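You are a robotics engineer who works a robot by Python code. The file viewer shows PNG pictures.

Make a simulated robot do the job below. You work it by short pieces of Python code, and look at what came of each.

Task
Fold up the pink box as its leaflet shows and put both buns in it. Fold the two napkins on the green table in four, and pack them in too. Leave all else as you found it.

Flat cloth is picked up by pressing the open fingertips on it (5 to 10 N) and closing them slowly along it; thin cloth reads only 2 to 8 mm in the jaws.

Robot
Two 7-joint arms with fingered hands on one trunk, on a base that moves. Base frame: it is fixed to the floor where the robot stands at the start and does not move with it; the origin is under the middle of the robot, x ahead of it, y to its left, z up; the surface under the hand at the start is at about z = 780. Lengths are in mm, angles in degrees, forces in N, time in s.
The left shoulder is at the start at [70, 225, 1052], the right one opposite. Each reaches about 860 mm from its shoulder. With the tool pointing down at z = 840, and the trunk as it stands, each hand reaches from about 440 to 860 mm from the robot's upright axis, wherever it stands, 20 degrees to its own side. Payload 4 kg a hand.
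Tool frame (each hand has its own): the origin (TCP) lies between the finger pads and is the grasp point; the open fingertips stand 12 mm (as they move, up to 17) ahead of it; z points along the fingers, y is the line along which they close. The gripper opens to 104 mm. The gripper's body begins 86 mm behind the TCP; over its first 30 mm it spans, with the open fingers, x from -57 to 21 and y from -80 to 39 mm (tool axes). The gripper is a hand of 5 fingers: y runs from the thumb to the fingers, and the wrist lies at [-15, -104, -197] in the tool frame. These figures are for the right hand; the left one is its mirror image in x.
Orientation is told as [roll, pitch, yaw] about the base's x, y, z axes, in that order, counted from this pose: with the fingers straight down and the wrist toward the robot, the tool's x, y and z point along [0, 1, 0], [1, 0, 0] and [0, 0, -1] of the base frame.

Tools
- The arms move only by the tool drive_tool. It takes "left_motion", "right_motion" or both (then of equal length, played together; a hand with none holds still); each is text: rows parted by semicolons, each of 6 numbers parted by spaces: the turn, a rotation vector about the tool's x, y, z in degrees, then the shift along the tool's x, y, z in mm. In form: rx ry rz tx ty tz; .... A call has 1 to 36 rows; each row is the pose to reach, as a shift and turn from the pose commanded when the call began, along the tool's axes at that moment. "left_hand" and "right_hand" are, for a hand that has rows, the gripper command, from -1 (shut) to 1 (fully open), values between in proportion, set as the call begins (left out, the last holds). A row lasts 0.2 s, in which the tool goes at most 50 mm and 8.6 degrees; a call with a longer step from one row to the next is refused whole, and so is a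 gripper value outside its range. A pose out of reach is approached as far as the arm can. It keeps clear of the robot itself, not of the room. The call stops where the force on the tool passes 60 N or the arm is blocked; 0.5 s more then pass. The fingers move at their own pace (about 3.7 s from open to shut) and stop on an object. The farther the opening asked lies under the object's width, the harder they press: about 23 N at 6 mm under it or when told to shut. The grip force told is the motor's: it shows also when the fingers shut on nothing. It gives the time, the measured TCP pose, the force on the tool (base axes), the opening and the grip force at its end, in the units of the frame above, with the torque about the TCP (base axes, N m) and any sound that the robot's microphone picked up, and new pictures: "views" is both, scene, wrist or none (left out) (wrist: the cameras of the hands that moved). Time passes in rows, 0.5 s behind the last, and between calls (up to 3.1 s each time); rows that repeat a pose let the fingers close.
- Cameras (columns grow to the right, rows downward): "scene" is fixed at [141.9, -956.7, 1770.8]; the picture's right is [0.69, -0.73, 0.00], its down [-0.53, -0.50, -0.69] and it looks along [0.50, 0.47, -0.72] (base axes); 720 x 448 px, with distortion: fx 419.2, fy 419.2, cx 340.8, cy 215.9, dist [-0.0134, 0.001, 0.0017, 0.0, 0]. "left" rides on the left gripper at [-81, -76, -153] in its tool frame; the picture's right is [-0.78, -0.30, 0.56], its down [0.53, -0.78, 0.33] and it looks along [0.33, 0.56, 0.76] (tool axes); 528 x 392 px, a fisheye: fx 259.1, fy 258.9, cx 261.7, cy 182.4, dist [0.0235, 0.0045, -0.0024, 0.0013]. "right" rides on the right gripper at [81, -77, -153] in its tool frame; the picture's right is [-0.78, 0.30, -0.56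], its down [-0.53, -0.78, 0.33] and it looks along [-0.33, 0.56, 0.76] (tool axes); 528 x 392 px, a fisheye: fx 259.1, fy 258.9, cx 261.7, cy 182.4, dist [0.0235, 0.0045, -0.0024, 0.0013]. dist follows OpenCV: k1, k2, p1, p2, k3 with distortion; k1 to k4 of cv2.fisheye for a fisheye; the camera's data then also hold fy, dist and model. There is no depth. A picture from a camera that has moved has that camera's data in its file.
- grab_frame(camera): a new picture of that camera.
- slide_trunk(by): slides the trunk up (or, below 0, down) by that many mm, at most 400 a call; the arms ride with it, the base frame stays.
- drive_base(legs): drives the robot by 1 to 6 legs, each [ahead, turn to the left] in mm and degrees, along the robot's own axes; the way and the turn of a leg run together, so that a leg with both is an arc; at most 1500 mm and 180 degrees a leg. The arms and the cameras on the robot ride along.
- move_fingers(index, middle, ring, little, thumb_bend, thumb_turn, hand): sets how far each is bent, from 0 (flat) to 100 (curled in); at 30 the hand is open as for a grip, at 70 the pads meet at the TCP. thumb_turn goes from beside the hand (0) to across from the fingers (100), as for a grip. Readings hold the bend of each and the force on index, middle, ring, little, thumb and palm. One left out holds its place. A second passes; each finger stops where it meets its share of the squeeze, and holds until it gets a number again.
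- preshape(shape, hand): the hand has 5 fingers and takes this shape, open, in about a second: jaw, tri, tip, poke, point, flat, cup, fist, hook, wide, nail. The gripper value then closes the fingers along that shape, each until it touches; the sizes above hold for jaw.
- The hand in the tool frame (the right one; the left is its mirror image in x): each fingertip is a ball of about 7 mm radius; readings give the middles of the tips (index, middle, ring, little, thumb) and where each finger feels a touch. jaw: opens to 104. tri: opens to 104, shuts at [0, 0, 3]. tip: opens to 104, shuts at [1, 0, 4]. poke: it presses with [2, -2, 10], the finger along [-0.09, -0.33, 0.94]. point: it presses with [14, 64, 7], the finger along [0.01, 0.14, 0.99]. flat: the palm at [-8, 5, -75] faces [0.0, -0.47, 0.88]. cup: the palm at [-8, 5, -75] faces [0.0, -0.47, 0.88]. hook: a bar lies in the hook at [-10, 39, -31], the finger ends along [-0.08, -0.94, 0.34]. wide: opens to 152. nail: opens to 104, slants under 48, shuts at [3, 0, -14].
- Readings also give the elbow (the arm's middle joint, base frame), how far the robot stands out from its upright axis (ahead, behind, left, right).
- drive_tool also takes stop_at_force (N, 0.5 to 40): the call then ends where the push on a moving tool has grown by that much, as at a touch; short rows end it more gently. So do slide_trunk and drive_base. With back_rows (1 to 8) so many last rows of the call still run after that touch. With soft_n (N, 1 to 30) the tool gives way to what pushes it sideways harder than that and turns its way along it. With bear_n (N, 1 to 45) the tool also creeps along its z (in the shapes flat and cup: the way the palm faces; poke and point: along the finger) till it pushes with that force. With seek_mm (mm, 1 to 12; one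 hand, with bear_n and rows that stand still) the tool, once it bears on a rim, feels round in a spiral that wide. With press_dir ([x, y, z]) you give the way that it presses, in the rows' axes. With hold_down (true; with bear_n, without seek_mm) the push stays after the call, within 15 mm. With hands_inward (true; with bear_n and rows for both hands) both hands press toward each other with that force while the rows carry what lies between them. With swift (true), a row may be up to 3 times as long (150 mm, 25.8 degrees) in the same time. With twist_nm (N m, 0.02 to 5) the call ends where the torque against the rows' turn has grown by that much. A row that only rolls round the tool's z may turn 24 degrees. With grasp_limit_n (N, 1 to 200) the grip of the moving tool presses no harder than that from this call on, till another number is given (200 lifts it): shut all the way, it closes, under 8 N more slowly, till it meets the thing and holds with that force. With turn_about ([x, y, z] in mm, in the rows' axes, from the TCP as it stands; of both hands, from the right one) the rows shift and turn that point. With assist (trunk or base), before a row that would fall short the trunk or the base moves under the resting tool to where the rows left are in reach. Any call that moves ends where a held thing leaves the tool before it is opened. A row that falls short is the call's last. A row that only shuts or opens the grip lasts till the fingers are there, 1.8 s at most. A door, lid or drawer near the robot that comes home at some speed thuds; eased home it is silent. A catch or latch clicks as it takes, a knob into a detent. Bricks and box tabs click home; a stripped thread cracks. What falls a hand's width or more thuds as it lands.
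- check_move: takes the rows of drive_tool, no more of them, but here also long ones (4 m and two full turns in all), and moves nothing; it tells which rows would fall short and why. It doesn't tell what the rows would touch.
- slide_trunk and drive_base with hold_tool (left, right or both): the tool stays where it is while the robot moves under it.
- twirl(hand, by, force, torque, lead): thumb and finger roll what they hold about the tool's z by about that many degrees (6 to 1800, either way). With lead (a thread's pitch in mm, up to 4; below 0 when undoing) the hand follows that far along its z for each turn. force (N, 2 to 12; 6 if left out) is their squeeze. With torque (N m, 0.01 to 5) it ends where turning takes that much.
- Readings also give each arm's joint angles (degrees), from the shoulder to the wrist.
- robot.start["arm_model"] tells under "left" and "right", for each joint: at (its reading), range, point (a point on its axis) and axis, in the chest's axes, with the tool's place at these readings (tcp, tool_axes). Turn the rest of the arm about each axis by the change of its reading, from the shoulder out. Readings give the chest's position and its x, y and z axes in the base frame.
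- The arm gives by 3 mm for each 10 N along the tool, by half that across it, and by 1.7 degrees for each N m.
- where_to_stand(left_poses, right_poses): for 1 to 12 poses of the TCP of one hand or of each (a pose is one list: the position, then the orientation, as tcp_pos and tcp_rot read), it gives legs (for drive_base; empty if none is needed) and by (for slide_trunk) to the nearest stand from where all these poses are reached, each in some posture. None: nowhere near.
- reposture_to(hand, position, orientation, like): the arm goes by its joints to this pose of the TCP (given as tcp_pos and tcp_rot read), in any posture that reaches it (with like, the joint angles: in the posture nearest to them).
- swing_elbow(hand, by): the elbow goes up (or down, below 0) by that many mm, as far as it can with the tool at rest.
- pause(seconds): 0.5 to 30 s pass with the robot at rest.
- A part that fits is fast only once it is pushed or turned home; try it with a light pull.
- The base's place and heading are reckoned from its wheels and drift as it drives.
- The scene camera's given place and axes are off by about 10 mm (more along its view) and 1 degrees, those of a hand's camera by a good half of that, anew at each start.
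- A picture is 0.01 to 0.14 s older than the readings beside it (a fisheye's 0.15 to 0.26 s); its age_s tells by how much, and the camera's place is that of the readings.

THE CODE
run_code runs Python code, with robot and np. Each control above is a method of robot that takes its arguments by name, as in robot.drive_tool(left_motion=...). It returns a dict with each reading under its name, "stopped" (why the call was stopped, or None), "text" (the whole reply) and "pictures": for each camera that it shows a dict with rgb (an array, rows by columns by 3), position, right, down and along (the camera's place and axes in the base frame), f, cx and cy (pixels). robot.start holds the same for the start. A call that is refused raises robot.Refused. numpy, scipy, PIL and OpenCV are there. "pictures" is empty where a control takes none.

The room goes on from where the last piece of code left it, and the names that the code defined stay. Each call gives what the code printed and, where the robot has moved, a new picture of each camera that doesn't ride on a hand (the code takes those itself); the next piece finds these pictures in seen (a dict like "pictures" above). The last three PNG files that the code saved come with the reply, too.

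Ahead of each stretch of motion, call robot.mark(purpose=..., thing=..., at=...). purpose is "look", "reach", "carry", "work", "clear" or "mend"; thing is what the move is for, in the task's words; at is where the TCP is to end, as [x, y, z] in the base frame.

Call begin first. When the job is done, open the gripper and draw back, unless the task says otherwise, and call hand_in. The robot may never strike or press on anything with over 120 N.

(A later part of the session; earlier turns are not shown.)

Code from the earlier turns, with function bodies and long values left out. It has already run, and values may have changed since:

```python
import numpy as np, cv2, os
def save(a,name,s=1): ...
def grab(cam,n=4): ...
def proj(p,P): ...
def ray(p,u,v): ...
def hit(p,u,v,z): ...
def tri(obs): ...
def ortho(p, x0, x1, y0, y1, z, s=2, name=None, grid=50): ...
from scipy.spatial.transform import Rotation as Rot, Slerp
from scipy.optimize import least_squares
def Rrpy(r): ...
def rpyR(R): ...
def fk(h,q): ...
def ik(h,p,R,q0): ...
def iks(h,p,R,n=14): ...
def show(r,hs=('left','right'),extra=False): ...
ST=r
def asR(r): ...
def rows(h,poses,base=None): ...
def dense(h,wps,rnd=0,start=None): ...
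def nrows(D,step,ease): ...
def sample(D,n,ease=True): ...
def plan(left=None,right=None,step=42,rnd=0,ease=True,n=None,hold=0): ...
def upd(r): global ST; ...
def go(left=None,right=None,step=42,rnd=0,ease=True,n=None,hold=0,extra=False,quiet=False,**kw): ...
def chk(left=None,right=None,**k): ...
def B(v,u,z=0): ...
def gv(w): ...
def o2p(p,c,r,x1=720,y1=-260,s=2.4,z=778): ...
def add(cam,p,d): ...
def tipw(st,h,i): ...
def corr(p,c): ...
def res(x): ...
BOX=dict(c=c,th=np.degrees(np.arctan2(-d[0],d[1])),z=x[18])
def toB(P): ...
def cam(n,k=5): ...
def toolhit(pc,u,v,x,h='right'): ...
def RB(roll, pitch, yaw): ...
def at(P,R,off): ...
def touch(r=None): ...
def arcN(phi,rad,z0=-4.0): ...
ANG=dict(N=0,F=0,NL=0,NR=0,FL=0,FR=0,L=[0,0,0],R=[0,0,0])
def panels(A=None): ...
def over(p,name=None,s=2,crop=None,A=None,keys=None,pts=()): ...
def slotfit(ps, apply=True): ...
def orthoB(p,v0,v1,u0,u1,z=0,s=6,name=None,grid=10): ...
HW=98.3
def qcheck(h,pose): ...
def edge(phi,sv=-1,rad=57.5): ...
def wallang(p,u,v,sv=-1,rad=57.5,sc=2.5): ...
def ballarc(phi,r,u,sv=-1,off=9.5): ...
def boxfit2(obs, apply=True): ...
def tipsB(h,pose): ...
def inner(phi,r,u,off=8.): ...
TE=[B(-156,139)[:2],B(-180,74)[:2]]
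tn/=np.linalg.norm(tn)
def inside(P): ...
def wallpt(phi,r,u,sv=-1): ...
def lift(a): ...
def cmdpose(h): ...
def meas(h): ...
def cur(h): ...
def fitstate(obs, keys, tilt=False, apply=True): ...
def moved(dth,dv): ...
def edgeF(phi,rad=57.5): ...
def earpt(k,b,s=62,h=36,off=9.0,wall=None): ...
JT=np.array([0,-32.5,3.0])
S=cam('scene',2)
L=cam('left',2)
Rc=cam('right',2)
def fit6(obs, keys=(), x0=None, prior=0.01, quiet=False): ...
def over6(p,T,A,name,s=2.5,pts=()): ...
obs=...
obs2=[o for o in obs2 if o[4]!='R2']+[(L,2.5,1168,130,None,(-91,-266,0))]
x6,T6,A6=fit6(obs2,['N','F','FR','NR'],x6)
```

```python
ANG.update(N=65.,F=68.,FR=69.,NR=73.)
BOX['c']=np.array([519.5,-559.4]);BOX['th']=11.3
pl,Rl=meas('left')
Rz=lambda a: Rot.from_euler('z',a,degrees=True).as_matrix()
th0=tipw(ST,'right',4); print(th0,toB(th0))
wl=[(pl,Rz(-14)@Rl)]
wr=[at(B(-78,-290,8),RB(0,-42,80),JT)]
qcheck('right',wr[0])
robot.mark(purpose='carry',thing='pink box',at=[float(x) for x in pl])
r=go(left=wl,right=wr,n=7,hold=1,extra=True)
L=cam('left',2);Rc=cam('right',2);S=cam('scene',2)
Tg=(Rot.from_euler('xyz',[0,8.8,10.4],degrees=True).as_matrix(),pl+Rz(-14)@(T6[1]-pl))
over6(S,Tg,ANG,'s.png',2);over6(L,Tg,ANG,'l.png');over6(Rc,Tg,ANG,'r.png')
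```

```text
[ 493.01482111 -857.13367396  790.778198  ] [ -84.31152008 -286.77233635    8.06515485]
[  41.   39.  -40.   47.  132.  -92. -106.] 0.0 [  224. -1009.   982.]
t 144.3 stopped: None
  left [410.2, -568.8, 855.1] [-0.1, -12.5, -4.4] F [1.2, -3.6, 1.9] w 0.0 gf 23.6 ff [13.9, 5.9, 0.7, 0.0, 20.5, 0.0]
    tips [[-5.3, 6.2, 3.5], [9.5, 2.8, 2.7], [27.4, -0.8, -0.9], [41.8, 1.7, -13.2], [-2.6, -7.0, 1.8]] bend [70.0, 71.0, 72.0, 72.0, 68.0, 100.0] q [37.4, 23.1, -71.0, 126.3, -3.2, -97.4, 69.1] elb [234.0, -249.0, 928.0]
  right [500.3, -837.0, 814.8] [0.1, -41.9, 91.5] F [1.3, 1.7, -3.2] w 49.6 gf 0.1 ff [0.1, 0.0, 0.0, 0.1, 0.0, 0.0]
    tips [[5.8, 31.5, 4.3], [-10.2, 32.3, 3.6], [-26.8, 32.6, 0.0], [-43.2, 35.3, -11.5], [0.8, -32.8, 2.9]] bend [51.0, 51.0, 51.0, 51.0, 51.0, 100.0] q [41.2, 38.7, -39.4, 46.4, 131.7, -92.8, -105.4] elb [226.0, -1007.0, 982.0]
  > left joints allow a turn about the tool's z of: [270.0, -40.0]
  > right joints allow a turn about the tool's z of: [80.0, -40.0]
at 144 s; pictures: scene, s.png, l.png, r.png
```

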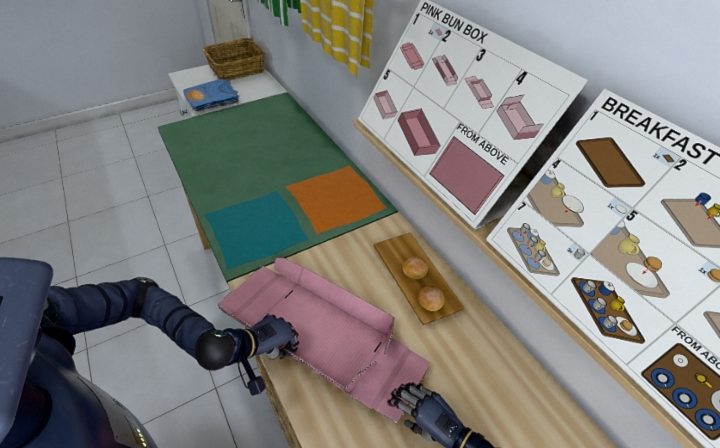

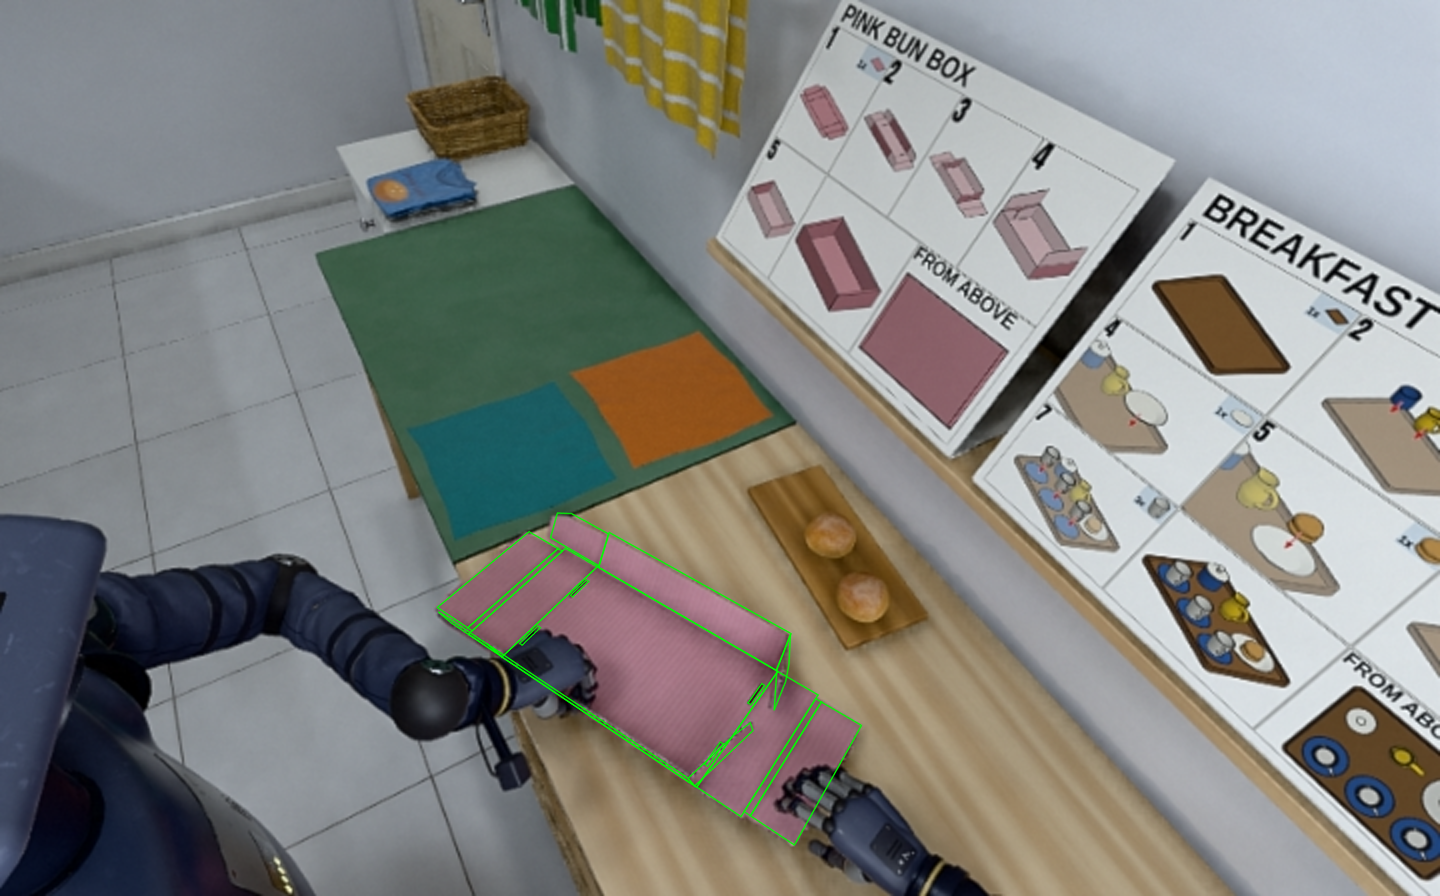

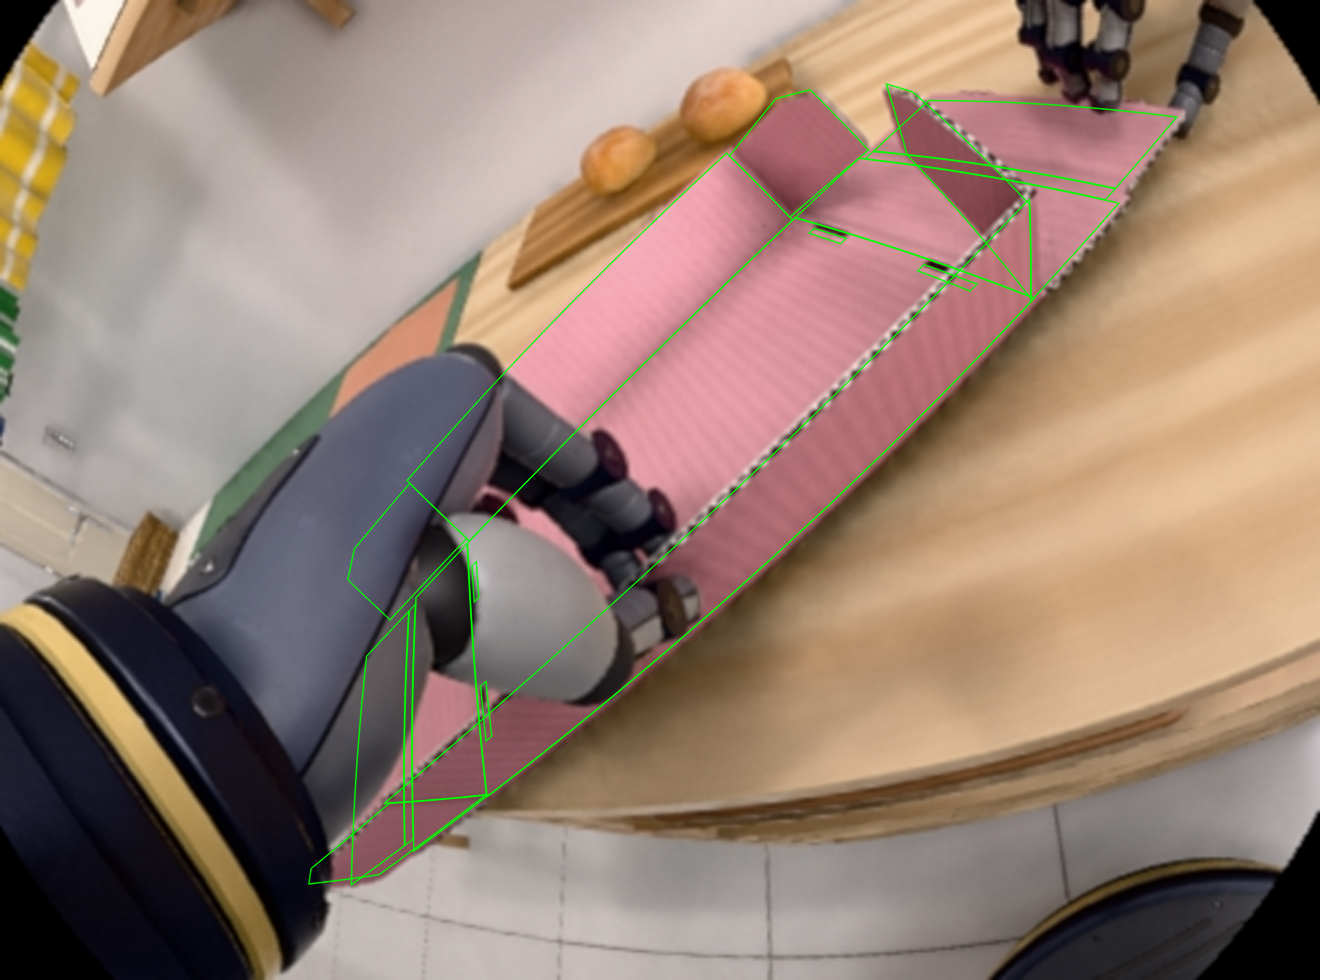

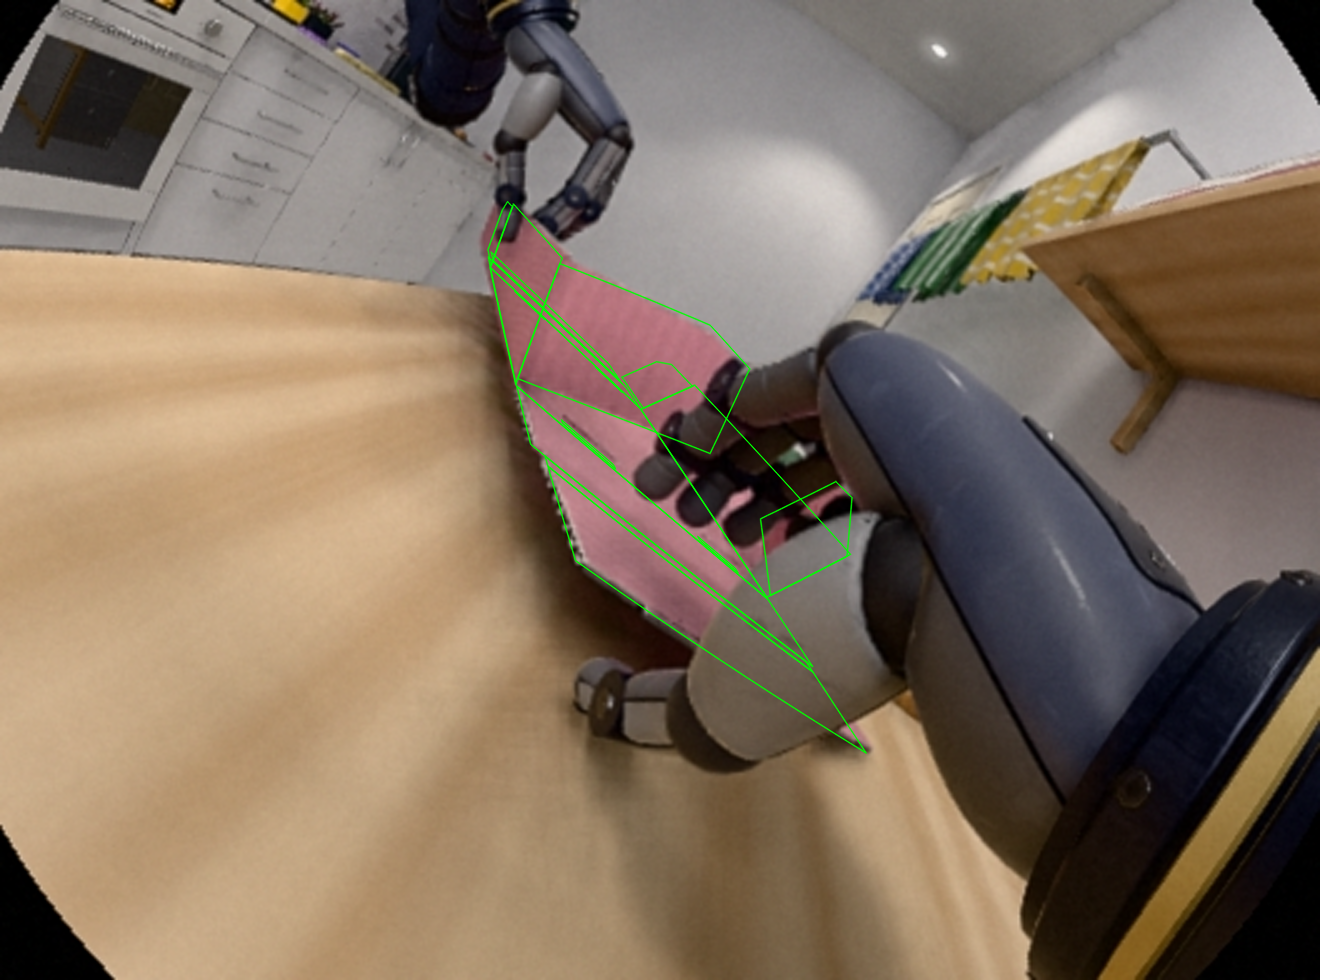

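```python
C,e=tri([(L,(1184+.5)/2.5-.5,(115+.5)/2.5-.5),(Rc,(579+.5)/2.5-.5,(560+.5)/2.5-.5)]); print(C,e)
BOX['c']=Tg[1][:2].copy();BOX['th']=10.5
print(toB(C),toB(tipw(ST,'right',4)))
ut=toB(C)[1]
Rw=RB(0,-42,82)
w1=at(B(-76,ut+7,8),Rw,JT)
robot.mark(purpose='reach',thing='pink box: right end flap',at=[float(x) for x in w1[0]])
r=go(right=[w1],n=4,extra=False)
if not r['stopped']:
    pl,Rl=meas('left')
    robot.mark(purpose='work',thing='pink box: hold it down',at=[float(pl[0]),float(pl[1]),822.])
    r=go(left=[(np.r_[pl[:2],824.],Rl)],right=[at(B(-76,ut+11,9),Rw,JT)],n=5)
if not r['stopped']:
    Rl=meas('left')[1]
    r=upd(robot.drive_tool(left_motion='0 0 0 0 0 0;'*2+'0 0 0 0 0 0',bear_n=15,hold_down=True,press_dir=[float(x) for x in Rl.T@np.array([0,0,-1.])])); show(r,extra=True)
L=cam('left',2);Rc=cam('right',2)
ANG['N']=73;ANG['R']=[10,0,0]
over(L,'l.png',2.5);over(Rc,'r.png',2.5)
```

```text
[ 478.35044649 -845.34124745  810.07436918] [np.float64(1.3867307260969275), np.float64(1.386730726096924)]
[ -92.09607988 -272.02048592   27.36132603] [ -73.30542821 -289.89386536    8.02458809]
t 145.8 stopped: None
  right [491.2, -813.4, 815.1] [0.2, -41.8, 92.0] F [0.8, -0.3, -3.7] w 49.6 gf 0.1 ff [0.0, 0.0, 0.1, 0.0, 0.0, 0.0]
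  > right joints allow a turn about the tool's z of: [80.0, -70.0]
t 147.1 stopped: None
  left [410.1, -569.1, 825.2] [-0.2, -12.7, -4.4] F [1.7, 0.2, 4.8] w 0.0 gf 22.8 ff [13.6, 8.5, 1.6, 0.0, 22.8, 0.1]
  right [491.4, -809.9, 815.1] [-0.3, -42.1, 92.9] F [1.4, -1.7, -5.0] w 50.3 gf 0.1 ff [0.0, 0.0, 0.0, 0.1, 1.1, 0.1]
  > left joints allow a turn about the tool's z of: [270.0, -50.0]
  > right joints allow a turn about the tool's z of: [80.0, -70.0]
t 148.2 stopped: None
  left [409.0, -569.3, 824.3] [-0.4, -12.5, -4.4] F [-2.6, -1.7, 14.8] w 0.0 gf 23.0 ff [14.7, 10.0, 1.1, 0.1, 24.4, 0.1]
    tips [[-6.1, 4.9, 4.5], [9.2, 1.7, 1.9], [27.5, -2.6, -1.4], [41.8, 1.7, -13.2], [-1.5, -8.4, 2.5]] bend [70.0, 72.0, 72.0, 72.0, 68.0, 100.0] q [35.2, 24.2, -73.2, 123.1, -5.9, -92.6, 71.4] elb [222.0, -243.0, 922.0]
  right [490.6, -809.7, 815.4] [-0.4, -42.2, 92.9] F [2.0, -1.4, -5.2] w 50.3 gf 0.1 ff [0.0, 0.0, 0.0, 0.0, 1.1, 0.0]
    tips [[5.8, 31.5, 4.3], [-10.2, 32.3, 3.6], [-26.8, 32.6, 0.0], [-43.2, 35.3, -11.5], [-0.3, -33.6, 3.6]] bend [51.0, 51.0, 51.0, 51.0, 51.0, 100.0] q [38.8, 39.1, -40.1, 53.2, 132.4, -88.8, -103.7] elb [217.0, -1009.0, 975.0]
  > left joints allow a turn about the tool's z of: [270.0, -50.0]
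at 148 s; pictures: scene, l.png, r.png
```

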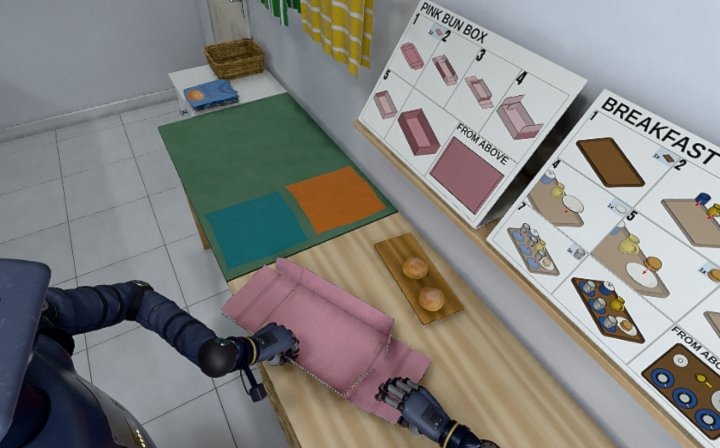

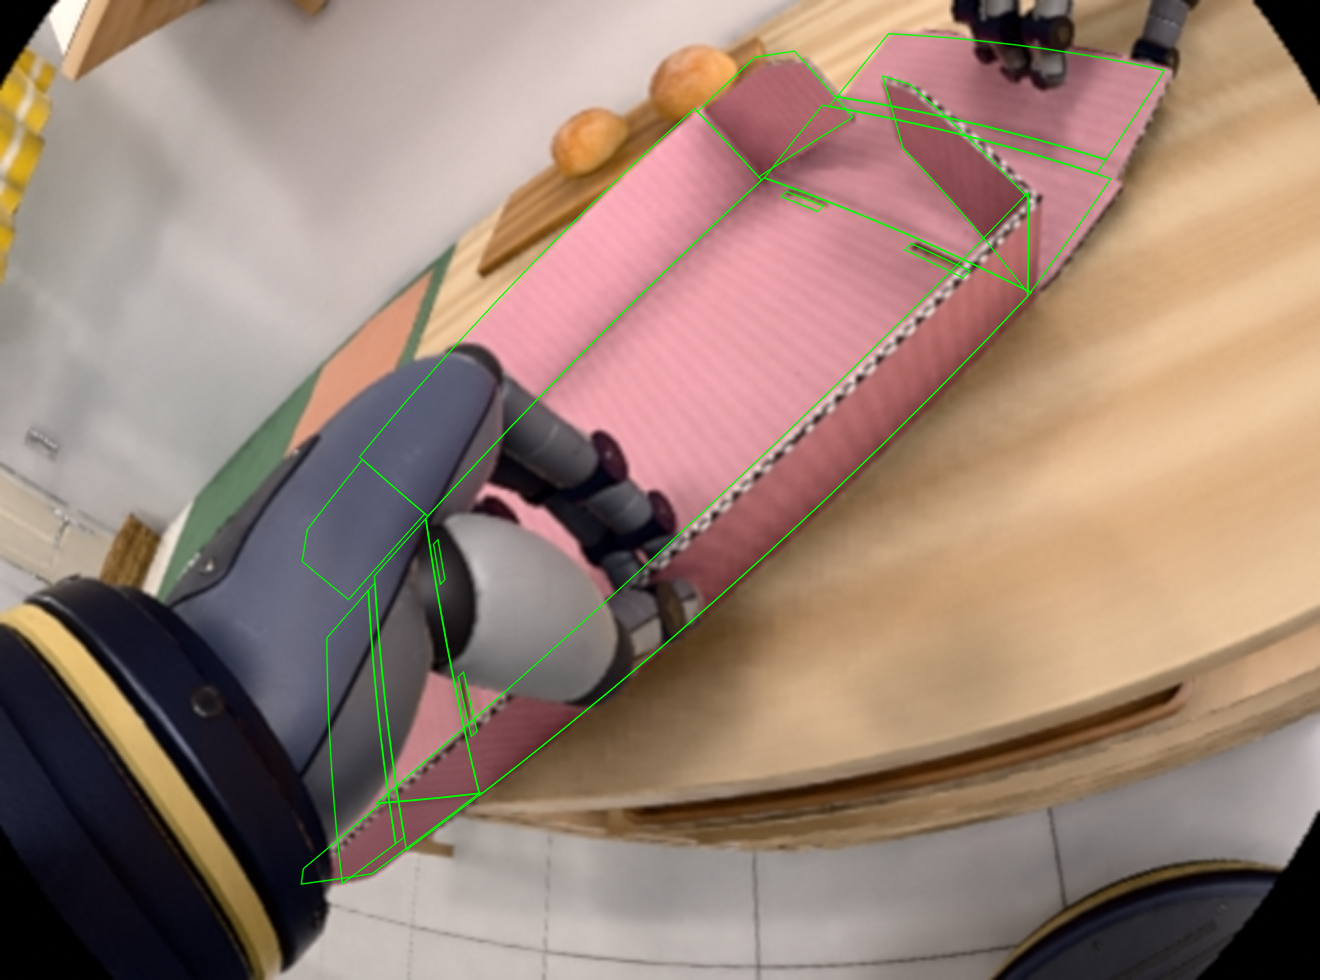

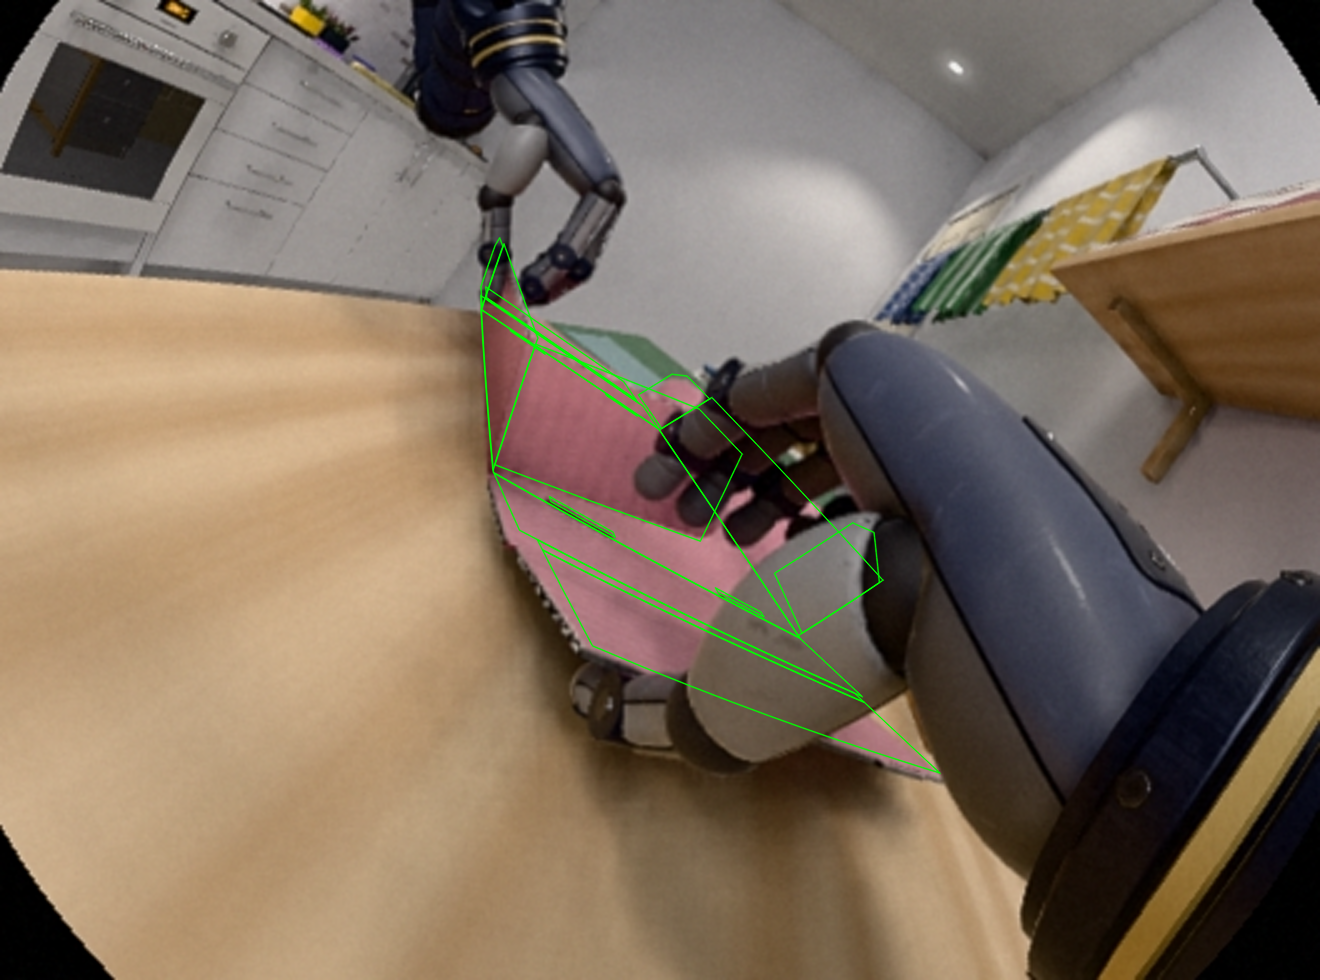

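```python
def endpt(su,a,r,v,off=10.):
    a=np.radians(a); return B(v,su*(147.5+r*np.cos(a)+off*np.sin(a)),-1+r*np.sin(a)-off*np.cos(a))
BOX['c']=BOX['c']+np.array([-1.0,-0.8])
print(toB(tipw(ST,'right',4)))
w=[at(endpt(-1,a,np.interp(a,[10,35,60,100],[113,111,107,105]),-76),RB(0,np.interp(a,[10,60,100],[-42,-42,-30]),np.interp(a,[10,100],[82,86])),JT) for a in range(15,101,5)]
chk(right=w,step=20)
robot.mark(purpose='work',thing='pink box: right end wall up',at=[float(x) for x in w[-1][0]])
r=go(right=w,step=20,extra=True); show(r,['left'])
L=cam('left',2);Rc=cam('right',2)
ANG['R']=[100,0,0];ANG['NR']=110;ANG['FR']=110
over(L,'l.png',2.5);over(Rc,'r.png',2.5)
```

```text
[ -75.07760291 -260.92387121    7.45186502]
every row is in reach
right fingertips at the last pose, as now bent (base frame): [[457.0, -657.0, 918.0], [474.0, -655.0, 918.0], [490.0, -654.0, 922.0], [505.0, -657.0, 933.0], [470.0, -713.0, 887.0]]
t 150.9 stopped: None
  right [465.5, -686.6, 906.6] [0.0, -30.1, 96.5] F [2.6, -3.4, -2.3] w 50.0 gf 0.2 ff [0.0, 0.1, 0.0, 0.0, 2.1, 0.0]
    tips [[5.8, 31.5, 4.3], [-10.2, 32.3, 3.6], [-26.8, 32.6, 0.0], [-43.2, 35.3, -11.5], [-0.3, -33.6, 3.6]] bend [51.0, 51.0, 51.0, 51.0, 50.0, 100.0] q [45.5, 42.1, -48.2, 87.5, 121.0, -69.4, -73.8] elb [231.0, -1021.0, 1003.0]
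  > right joints allow a turn about the tool's z of: [210.0, -120.0]
t 150.9 stopped: None
  left [409.1, -569.4, 824.3] [-0.4, -12.4, -4.4] F [-2.3, -1.7, 14.3] w 0.0 gf 22.8 ff [14.6, 8.3, 1.4, 0.0, 22.9, 0.0]
  > right joints allow a turn about the tool's z of: [210.0, -120.0]
at 151 s; pictures: scene, l.png, r.png
```

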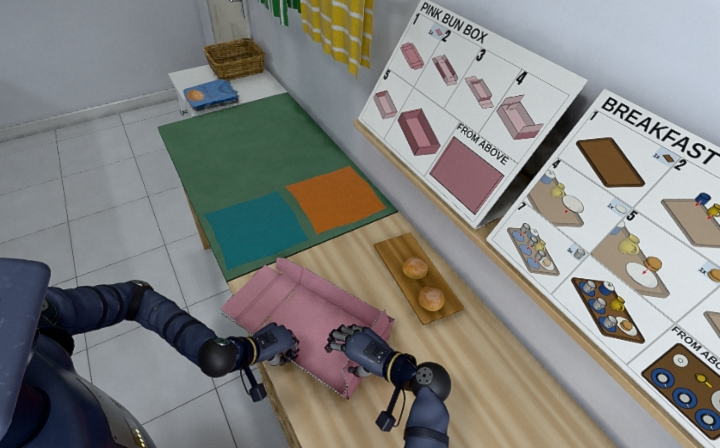

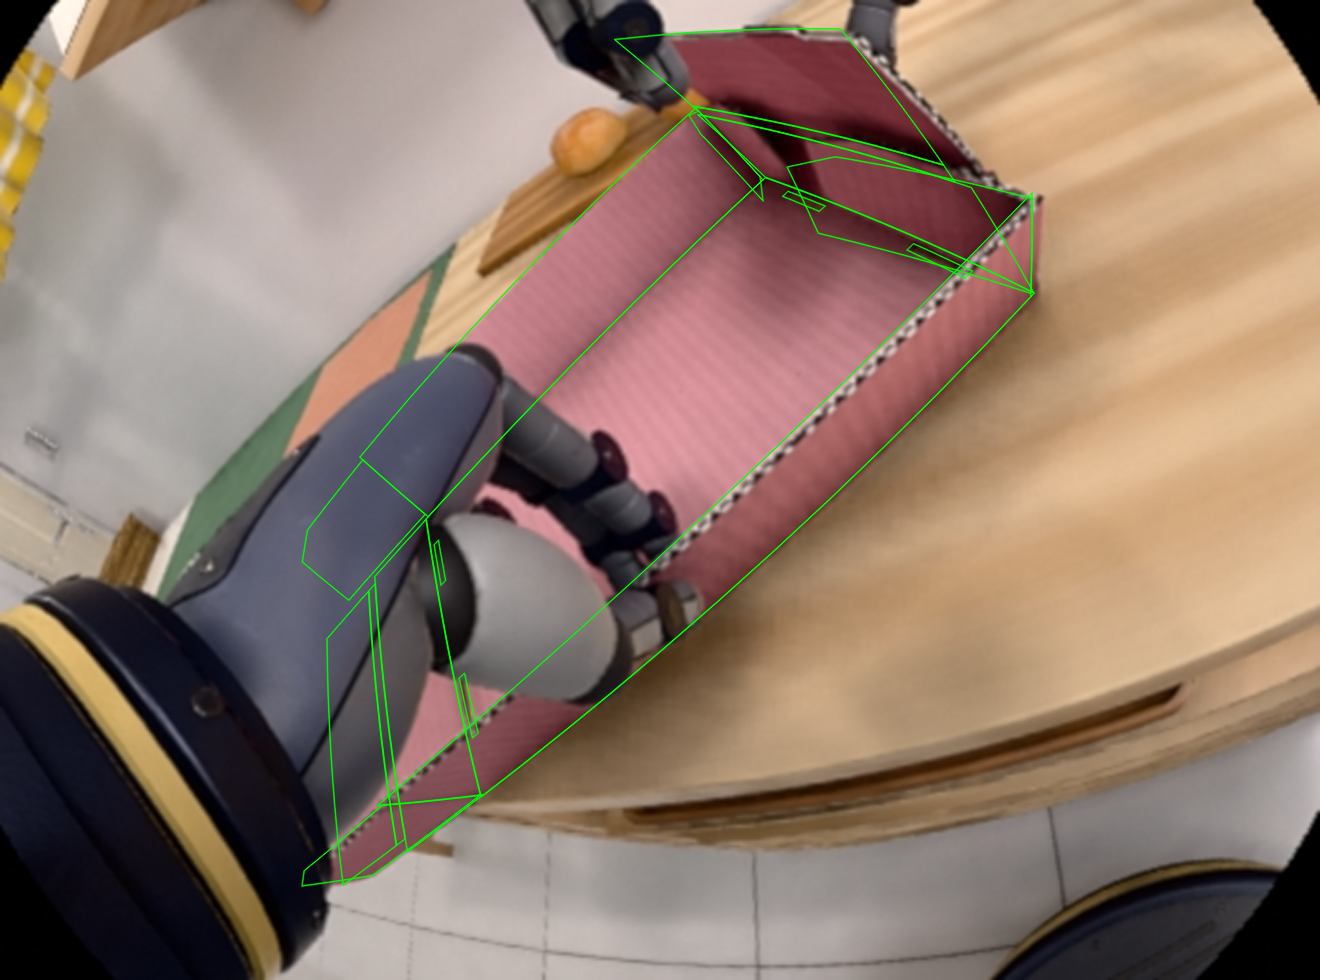

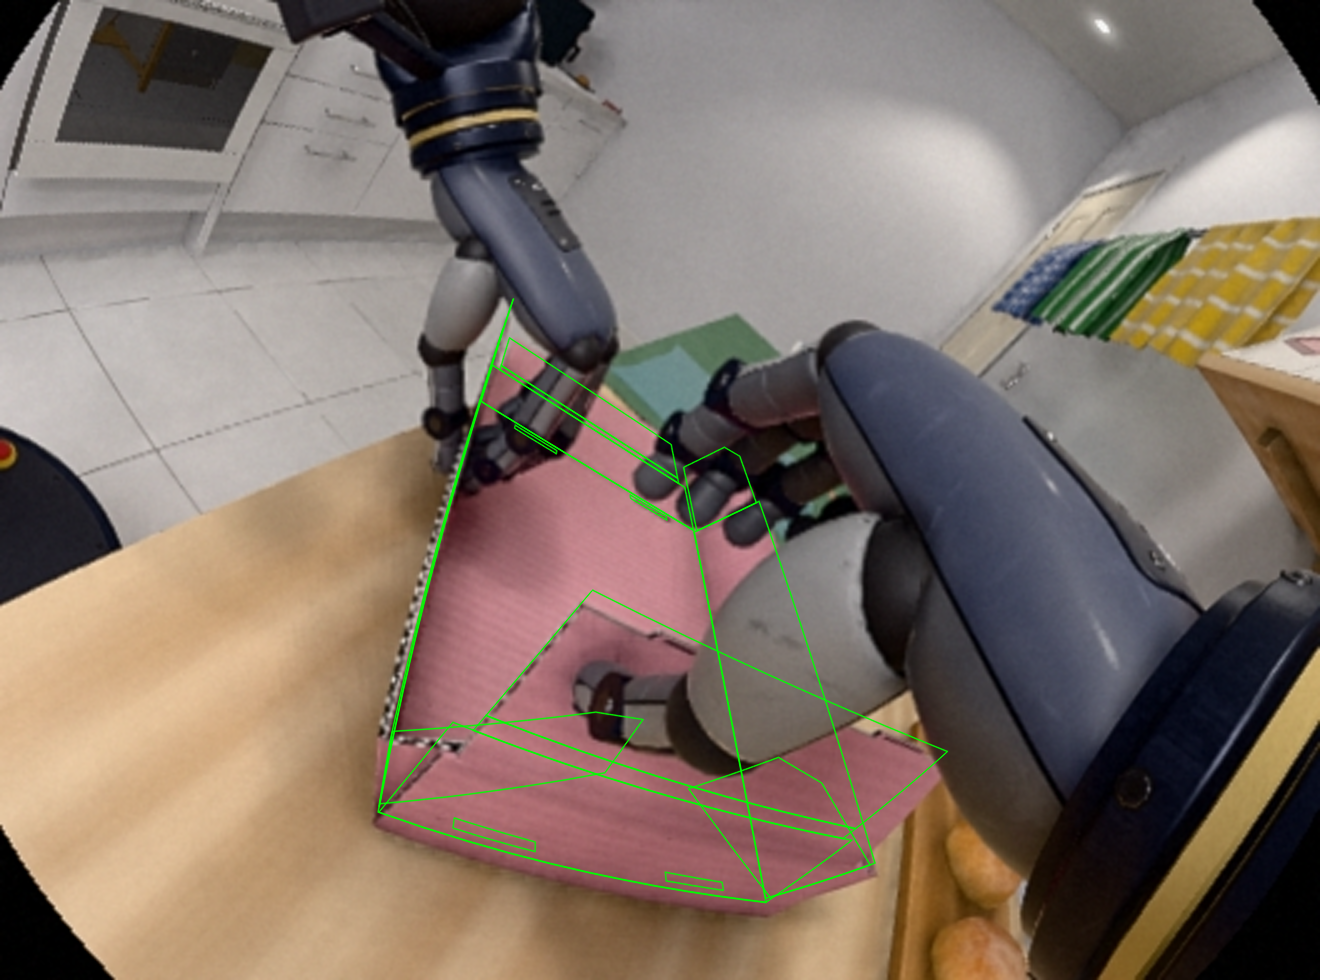

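```python
save(L['rgb'][:150,230:450],'lz.png',5)
def E(su,s,z,v): return B(v,su*(147.5-s),z)
FM=np.array([-10.2,32.3,3.6])
pl,Rl=cur('left'); print(pl,rpyR(Rl),toB(pl))
ax=B(0,1,0)-B(0,0,0); o=B(-HW,0,-1)
def rotN(pose,a):
    Q=Rot.from_rotvec(ax*np.radians(a)).as_matrix(); return (o+Q@(pose[0]-o),Q@pose[1])
wl=[rotN((pl,Rl),a) for a in (6,12,18)]
print(toB(wl[-1][0]),rpyR(wl[-1][1]))
wr=[at(E(-1,-40,134,-66),RB(0,-35,87),FM),at(E(-1,-97,120,-55),RB(0,-36,90),FM)]
m={**plan(right=wr,n=8,rnd=8)}
D=dense('left',wl); ps=[(pl,Rl)]*2+sample(D,6); m['left_motion']=rows('left',ps)
print(robot.check_move(**m)['text'])
robot.mark(purpose='reach',thing='pink box: right inner wall',at=[float(x) for x in wr[-1][0]])
r=upd(robot.drive_tool(**m)); show(r,extra=True)
L=cam('left',2);Rc=cam('right',2)
ANG['R']=[56,0,0];ANG['NR']=82;ANG['FR']=80;ANG['N']=89
over(L,'l.png',2.5);over(Rc,'r.png',2.5)
```

```text
[ 409.80494541 -567.84661105  818.00066321] [ -0.4 -12.4  -4.4] [-107.79535599   13.92327095   35.28762007]
[-96.11712891  13.92327095  36.4458039 ] [-4.97499368  5.016057   -4.10181156]
every row is in reach
left fingertips at the last pose, as now bent (base frame): [[425.0, -572.0, 815.0], [424.0, -557.0, 816.0], [421.0, -538.0, 818.0], [427.0, -523.0, 828.0], [413.0, -566.0, 818.0]]
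right fingertips at the last pose, as now bent (base frame): [[494.0, -814.0, 901.0], [511.0, -811.0, 901.0], [527.0, -810.0, 905.0], [543.0, -812.0, 916.0], [510.0, -866.0, 864.0]]
t 153.7 stopped: None
  left [420.3, -568.5, 825.1] [-5.0, 4.9, -4.1] F [-2.5, -3.5, 11.2] w 0.7 gf 23.6 ff [13.0, 5.0, 2.5, 0.0, 22.9, 0.0]
    tips [[-3.8, 5.2, 2.6], [11.1, 1.6, 1.2], [27.5, -1.6, -1.6], [41.8, 1.7, -13.2], [-0.5, -9.2, 2.1]] bend [71.0, 72.0, 72.0, 72.0, 68.0, 100.0] q [38.4, 22.7, -62.1, 116.7, 19.0, -93.4, 65.7] elb [241.0, -250.0, 934.0]
  right [505.2, -841.4, 886.0] [-0.2, -35.8, 100.6] F [-0.3, 0.3, -2.7] w 50.0 gf 0.0 ff [0.0, 0.0, 0.1, 0.1, 0.0, 0.0]
    tips [[5.8, 31.5, 4.3], [-10.2, 32.3, 3.6], [-26.8, 32.6, 0.0], [-43.2, 35.3, -11.5], [-0.3, -33.6, 3.6]] bend [51.0, 51.0, 51.0, 51.0, 51.0, 100.0] q [51.1, 41.0, -43.8, 51.2, 128.8, -98.9, -97.8] elb [249.0, -1017.0, 1021.0]
  > left joints allow a turn about the tool's z of: [230.0, -30.0]
  > right joints allow a turn about the tool's z of: [270.0, -30.0]
at 154 s; pictures: scene, lz.png, l.png, r.png
```

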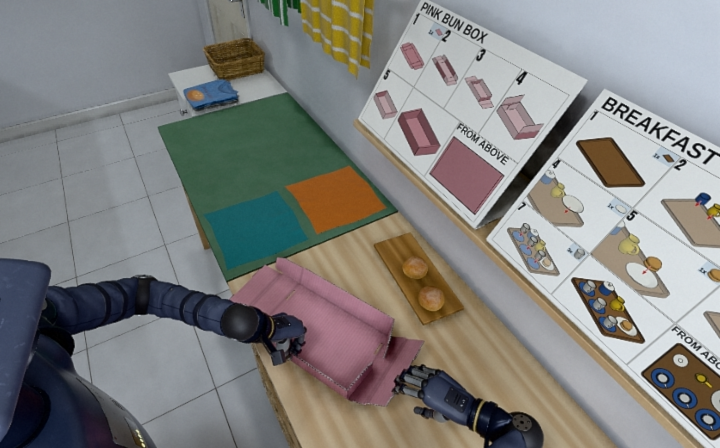

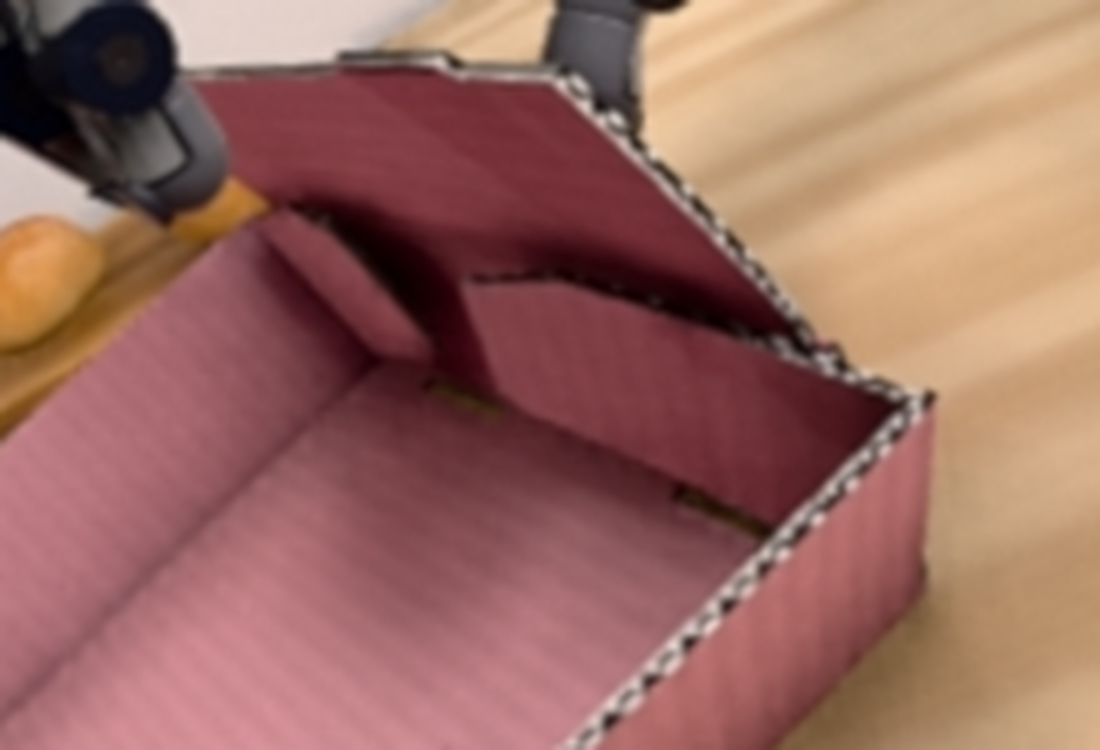

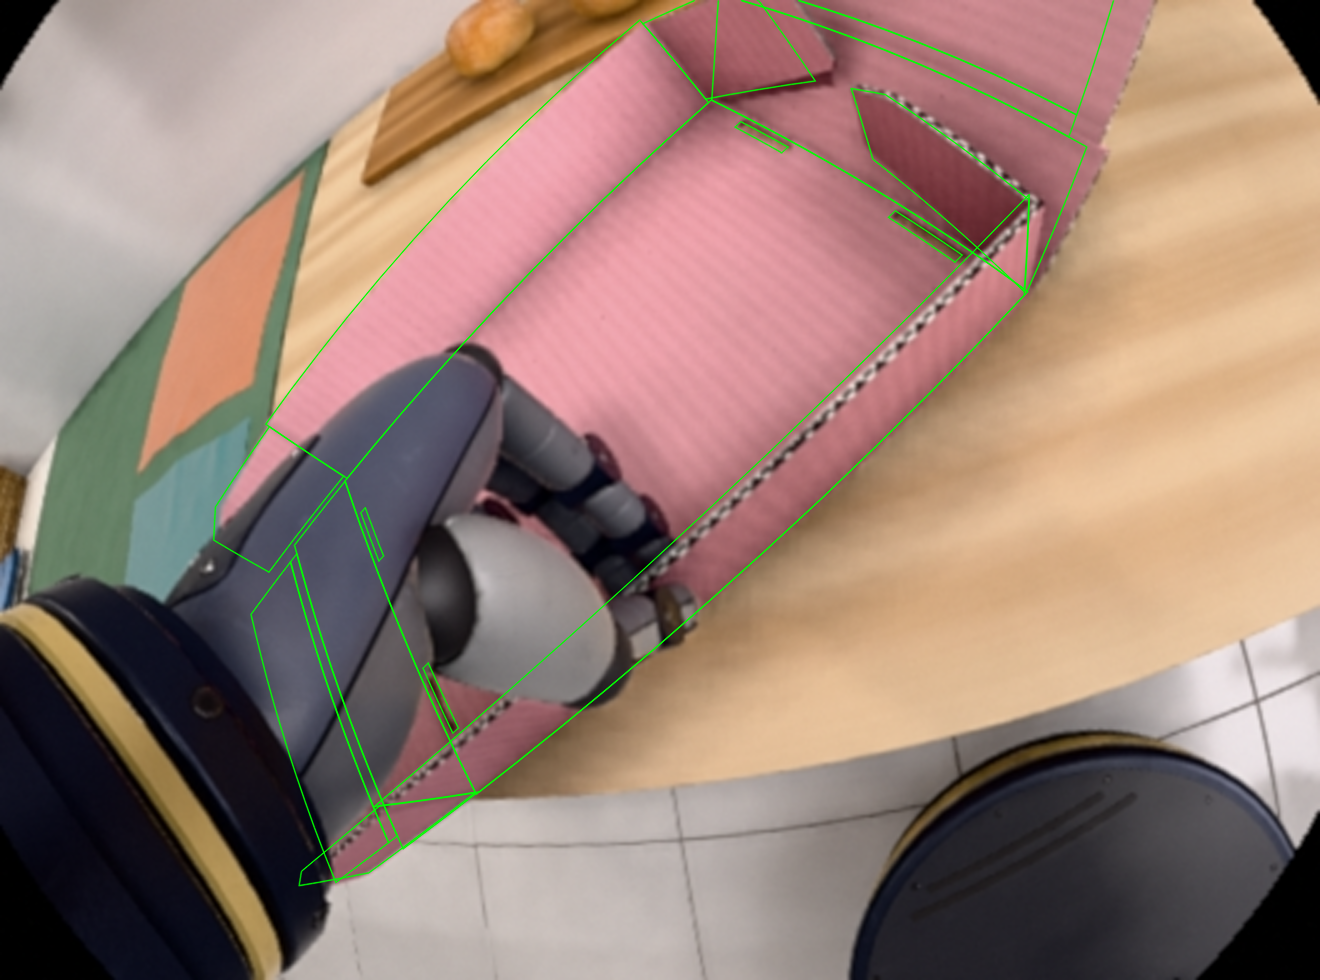

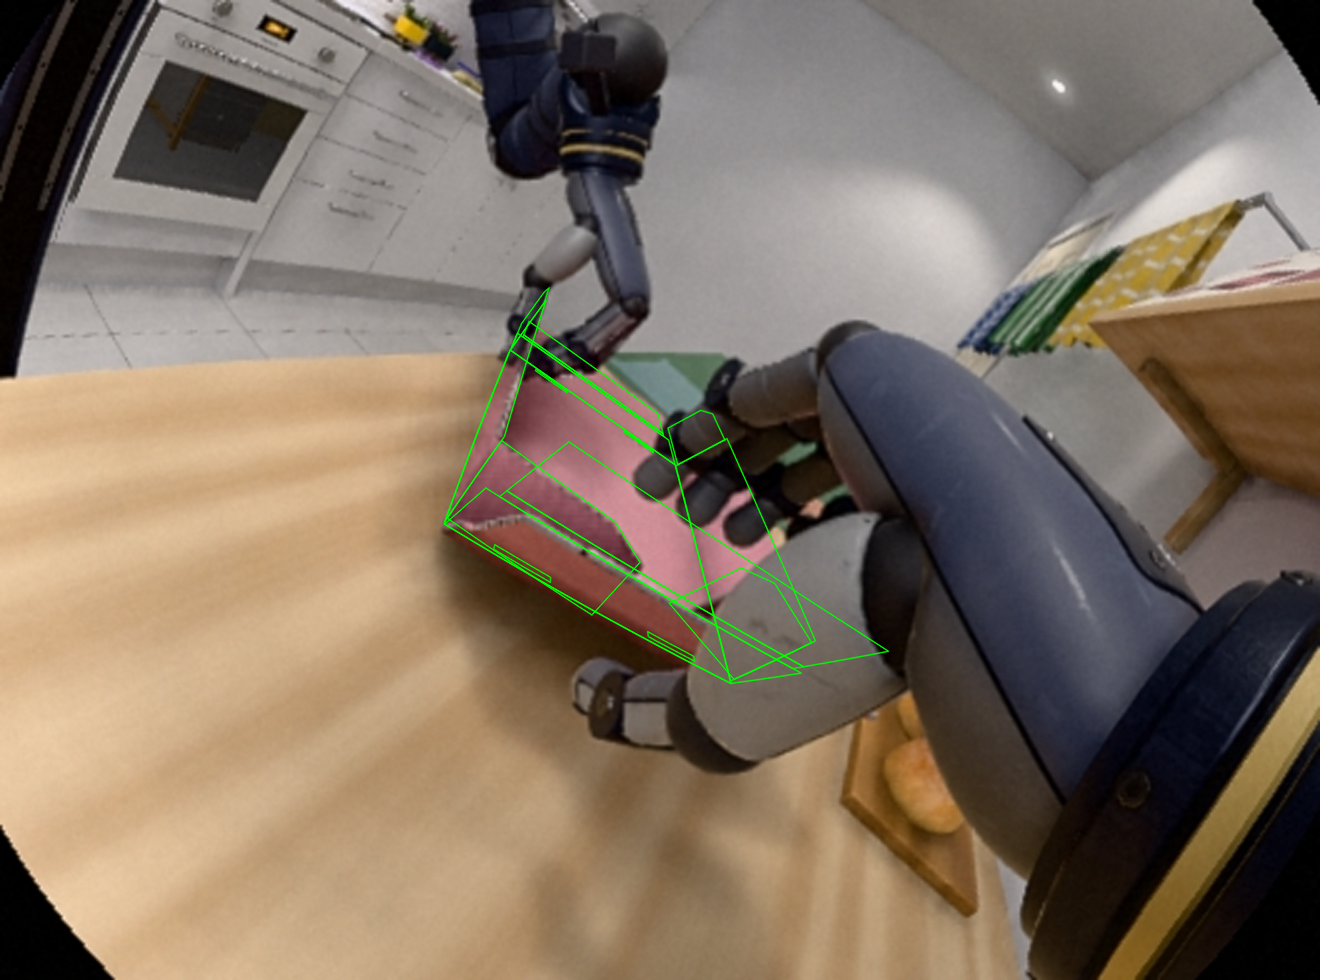

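```python
obs=[(Rc,530,516,'R2',3),(L,1107,150,'R0',3),(L,1040,205,'N',2),(Rc,503,438,'N',2),(L,853,88,'NR',3),(Rc,640,563,'NR',3),(L,832,72,'FR',4),(L,645,24,'F',2),(L,765,132,None,(51.3,-141.85,0)),(L,441,697,None,(-51.3,141.85,0)),(L,660,575,'N',(1,2)),(L,400,782,'N',(1,2)),(L,330,345,'F',(1,2))]
fitstate(obs,['N','F','NR','FR','R0'])
over(L,'l.png',2.5);over(Rc,'r.png',2.5)
print(tipsB('right',meas('right')),tipsB('left',meas('left')))
```

```text
[ 517.5 -563.6   10.4] {'N': 88.4, 'F': 69.3, 'NR': 82.8, 'FR': 74.8, 'R0': 41.8} [-1.1 -0.4 -0.1 -0.9 -1.3 -4.3 -1.2 -1.1  0.2 -0.3 -0.8 -1.4  0.1  0.1
 -0.5 -2.5 -0.3  1.2  0.5  0.   4.  -2.1  1.3]
[[ -68.3 -242.9  118.2]
 [ -52.3 -242.6  119.3]
 [ -35.7 -244.5  122.4]
 [ -19.3 -249.   133.4]
 [ -62.  -296.1   80.7]] [[ -92.6    7.7   39.7]
 [ -92.3   23.1   40.1]
 [ -91.1   39.9   41.7]
 [ -83.3   53.6   51.7]
 [-105.6   14.5   41.1]]
at 154 s; pictures: l.png, r.png
```

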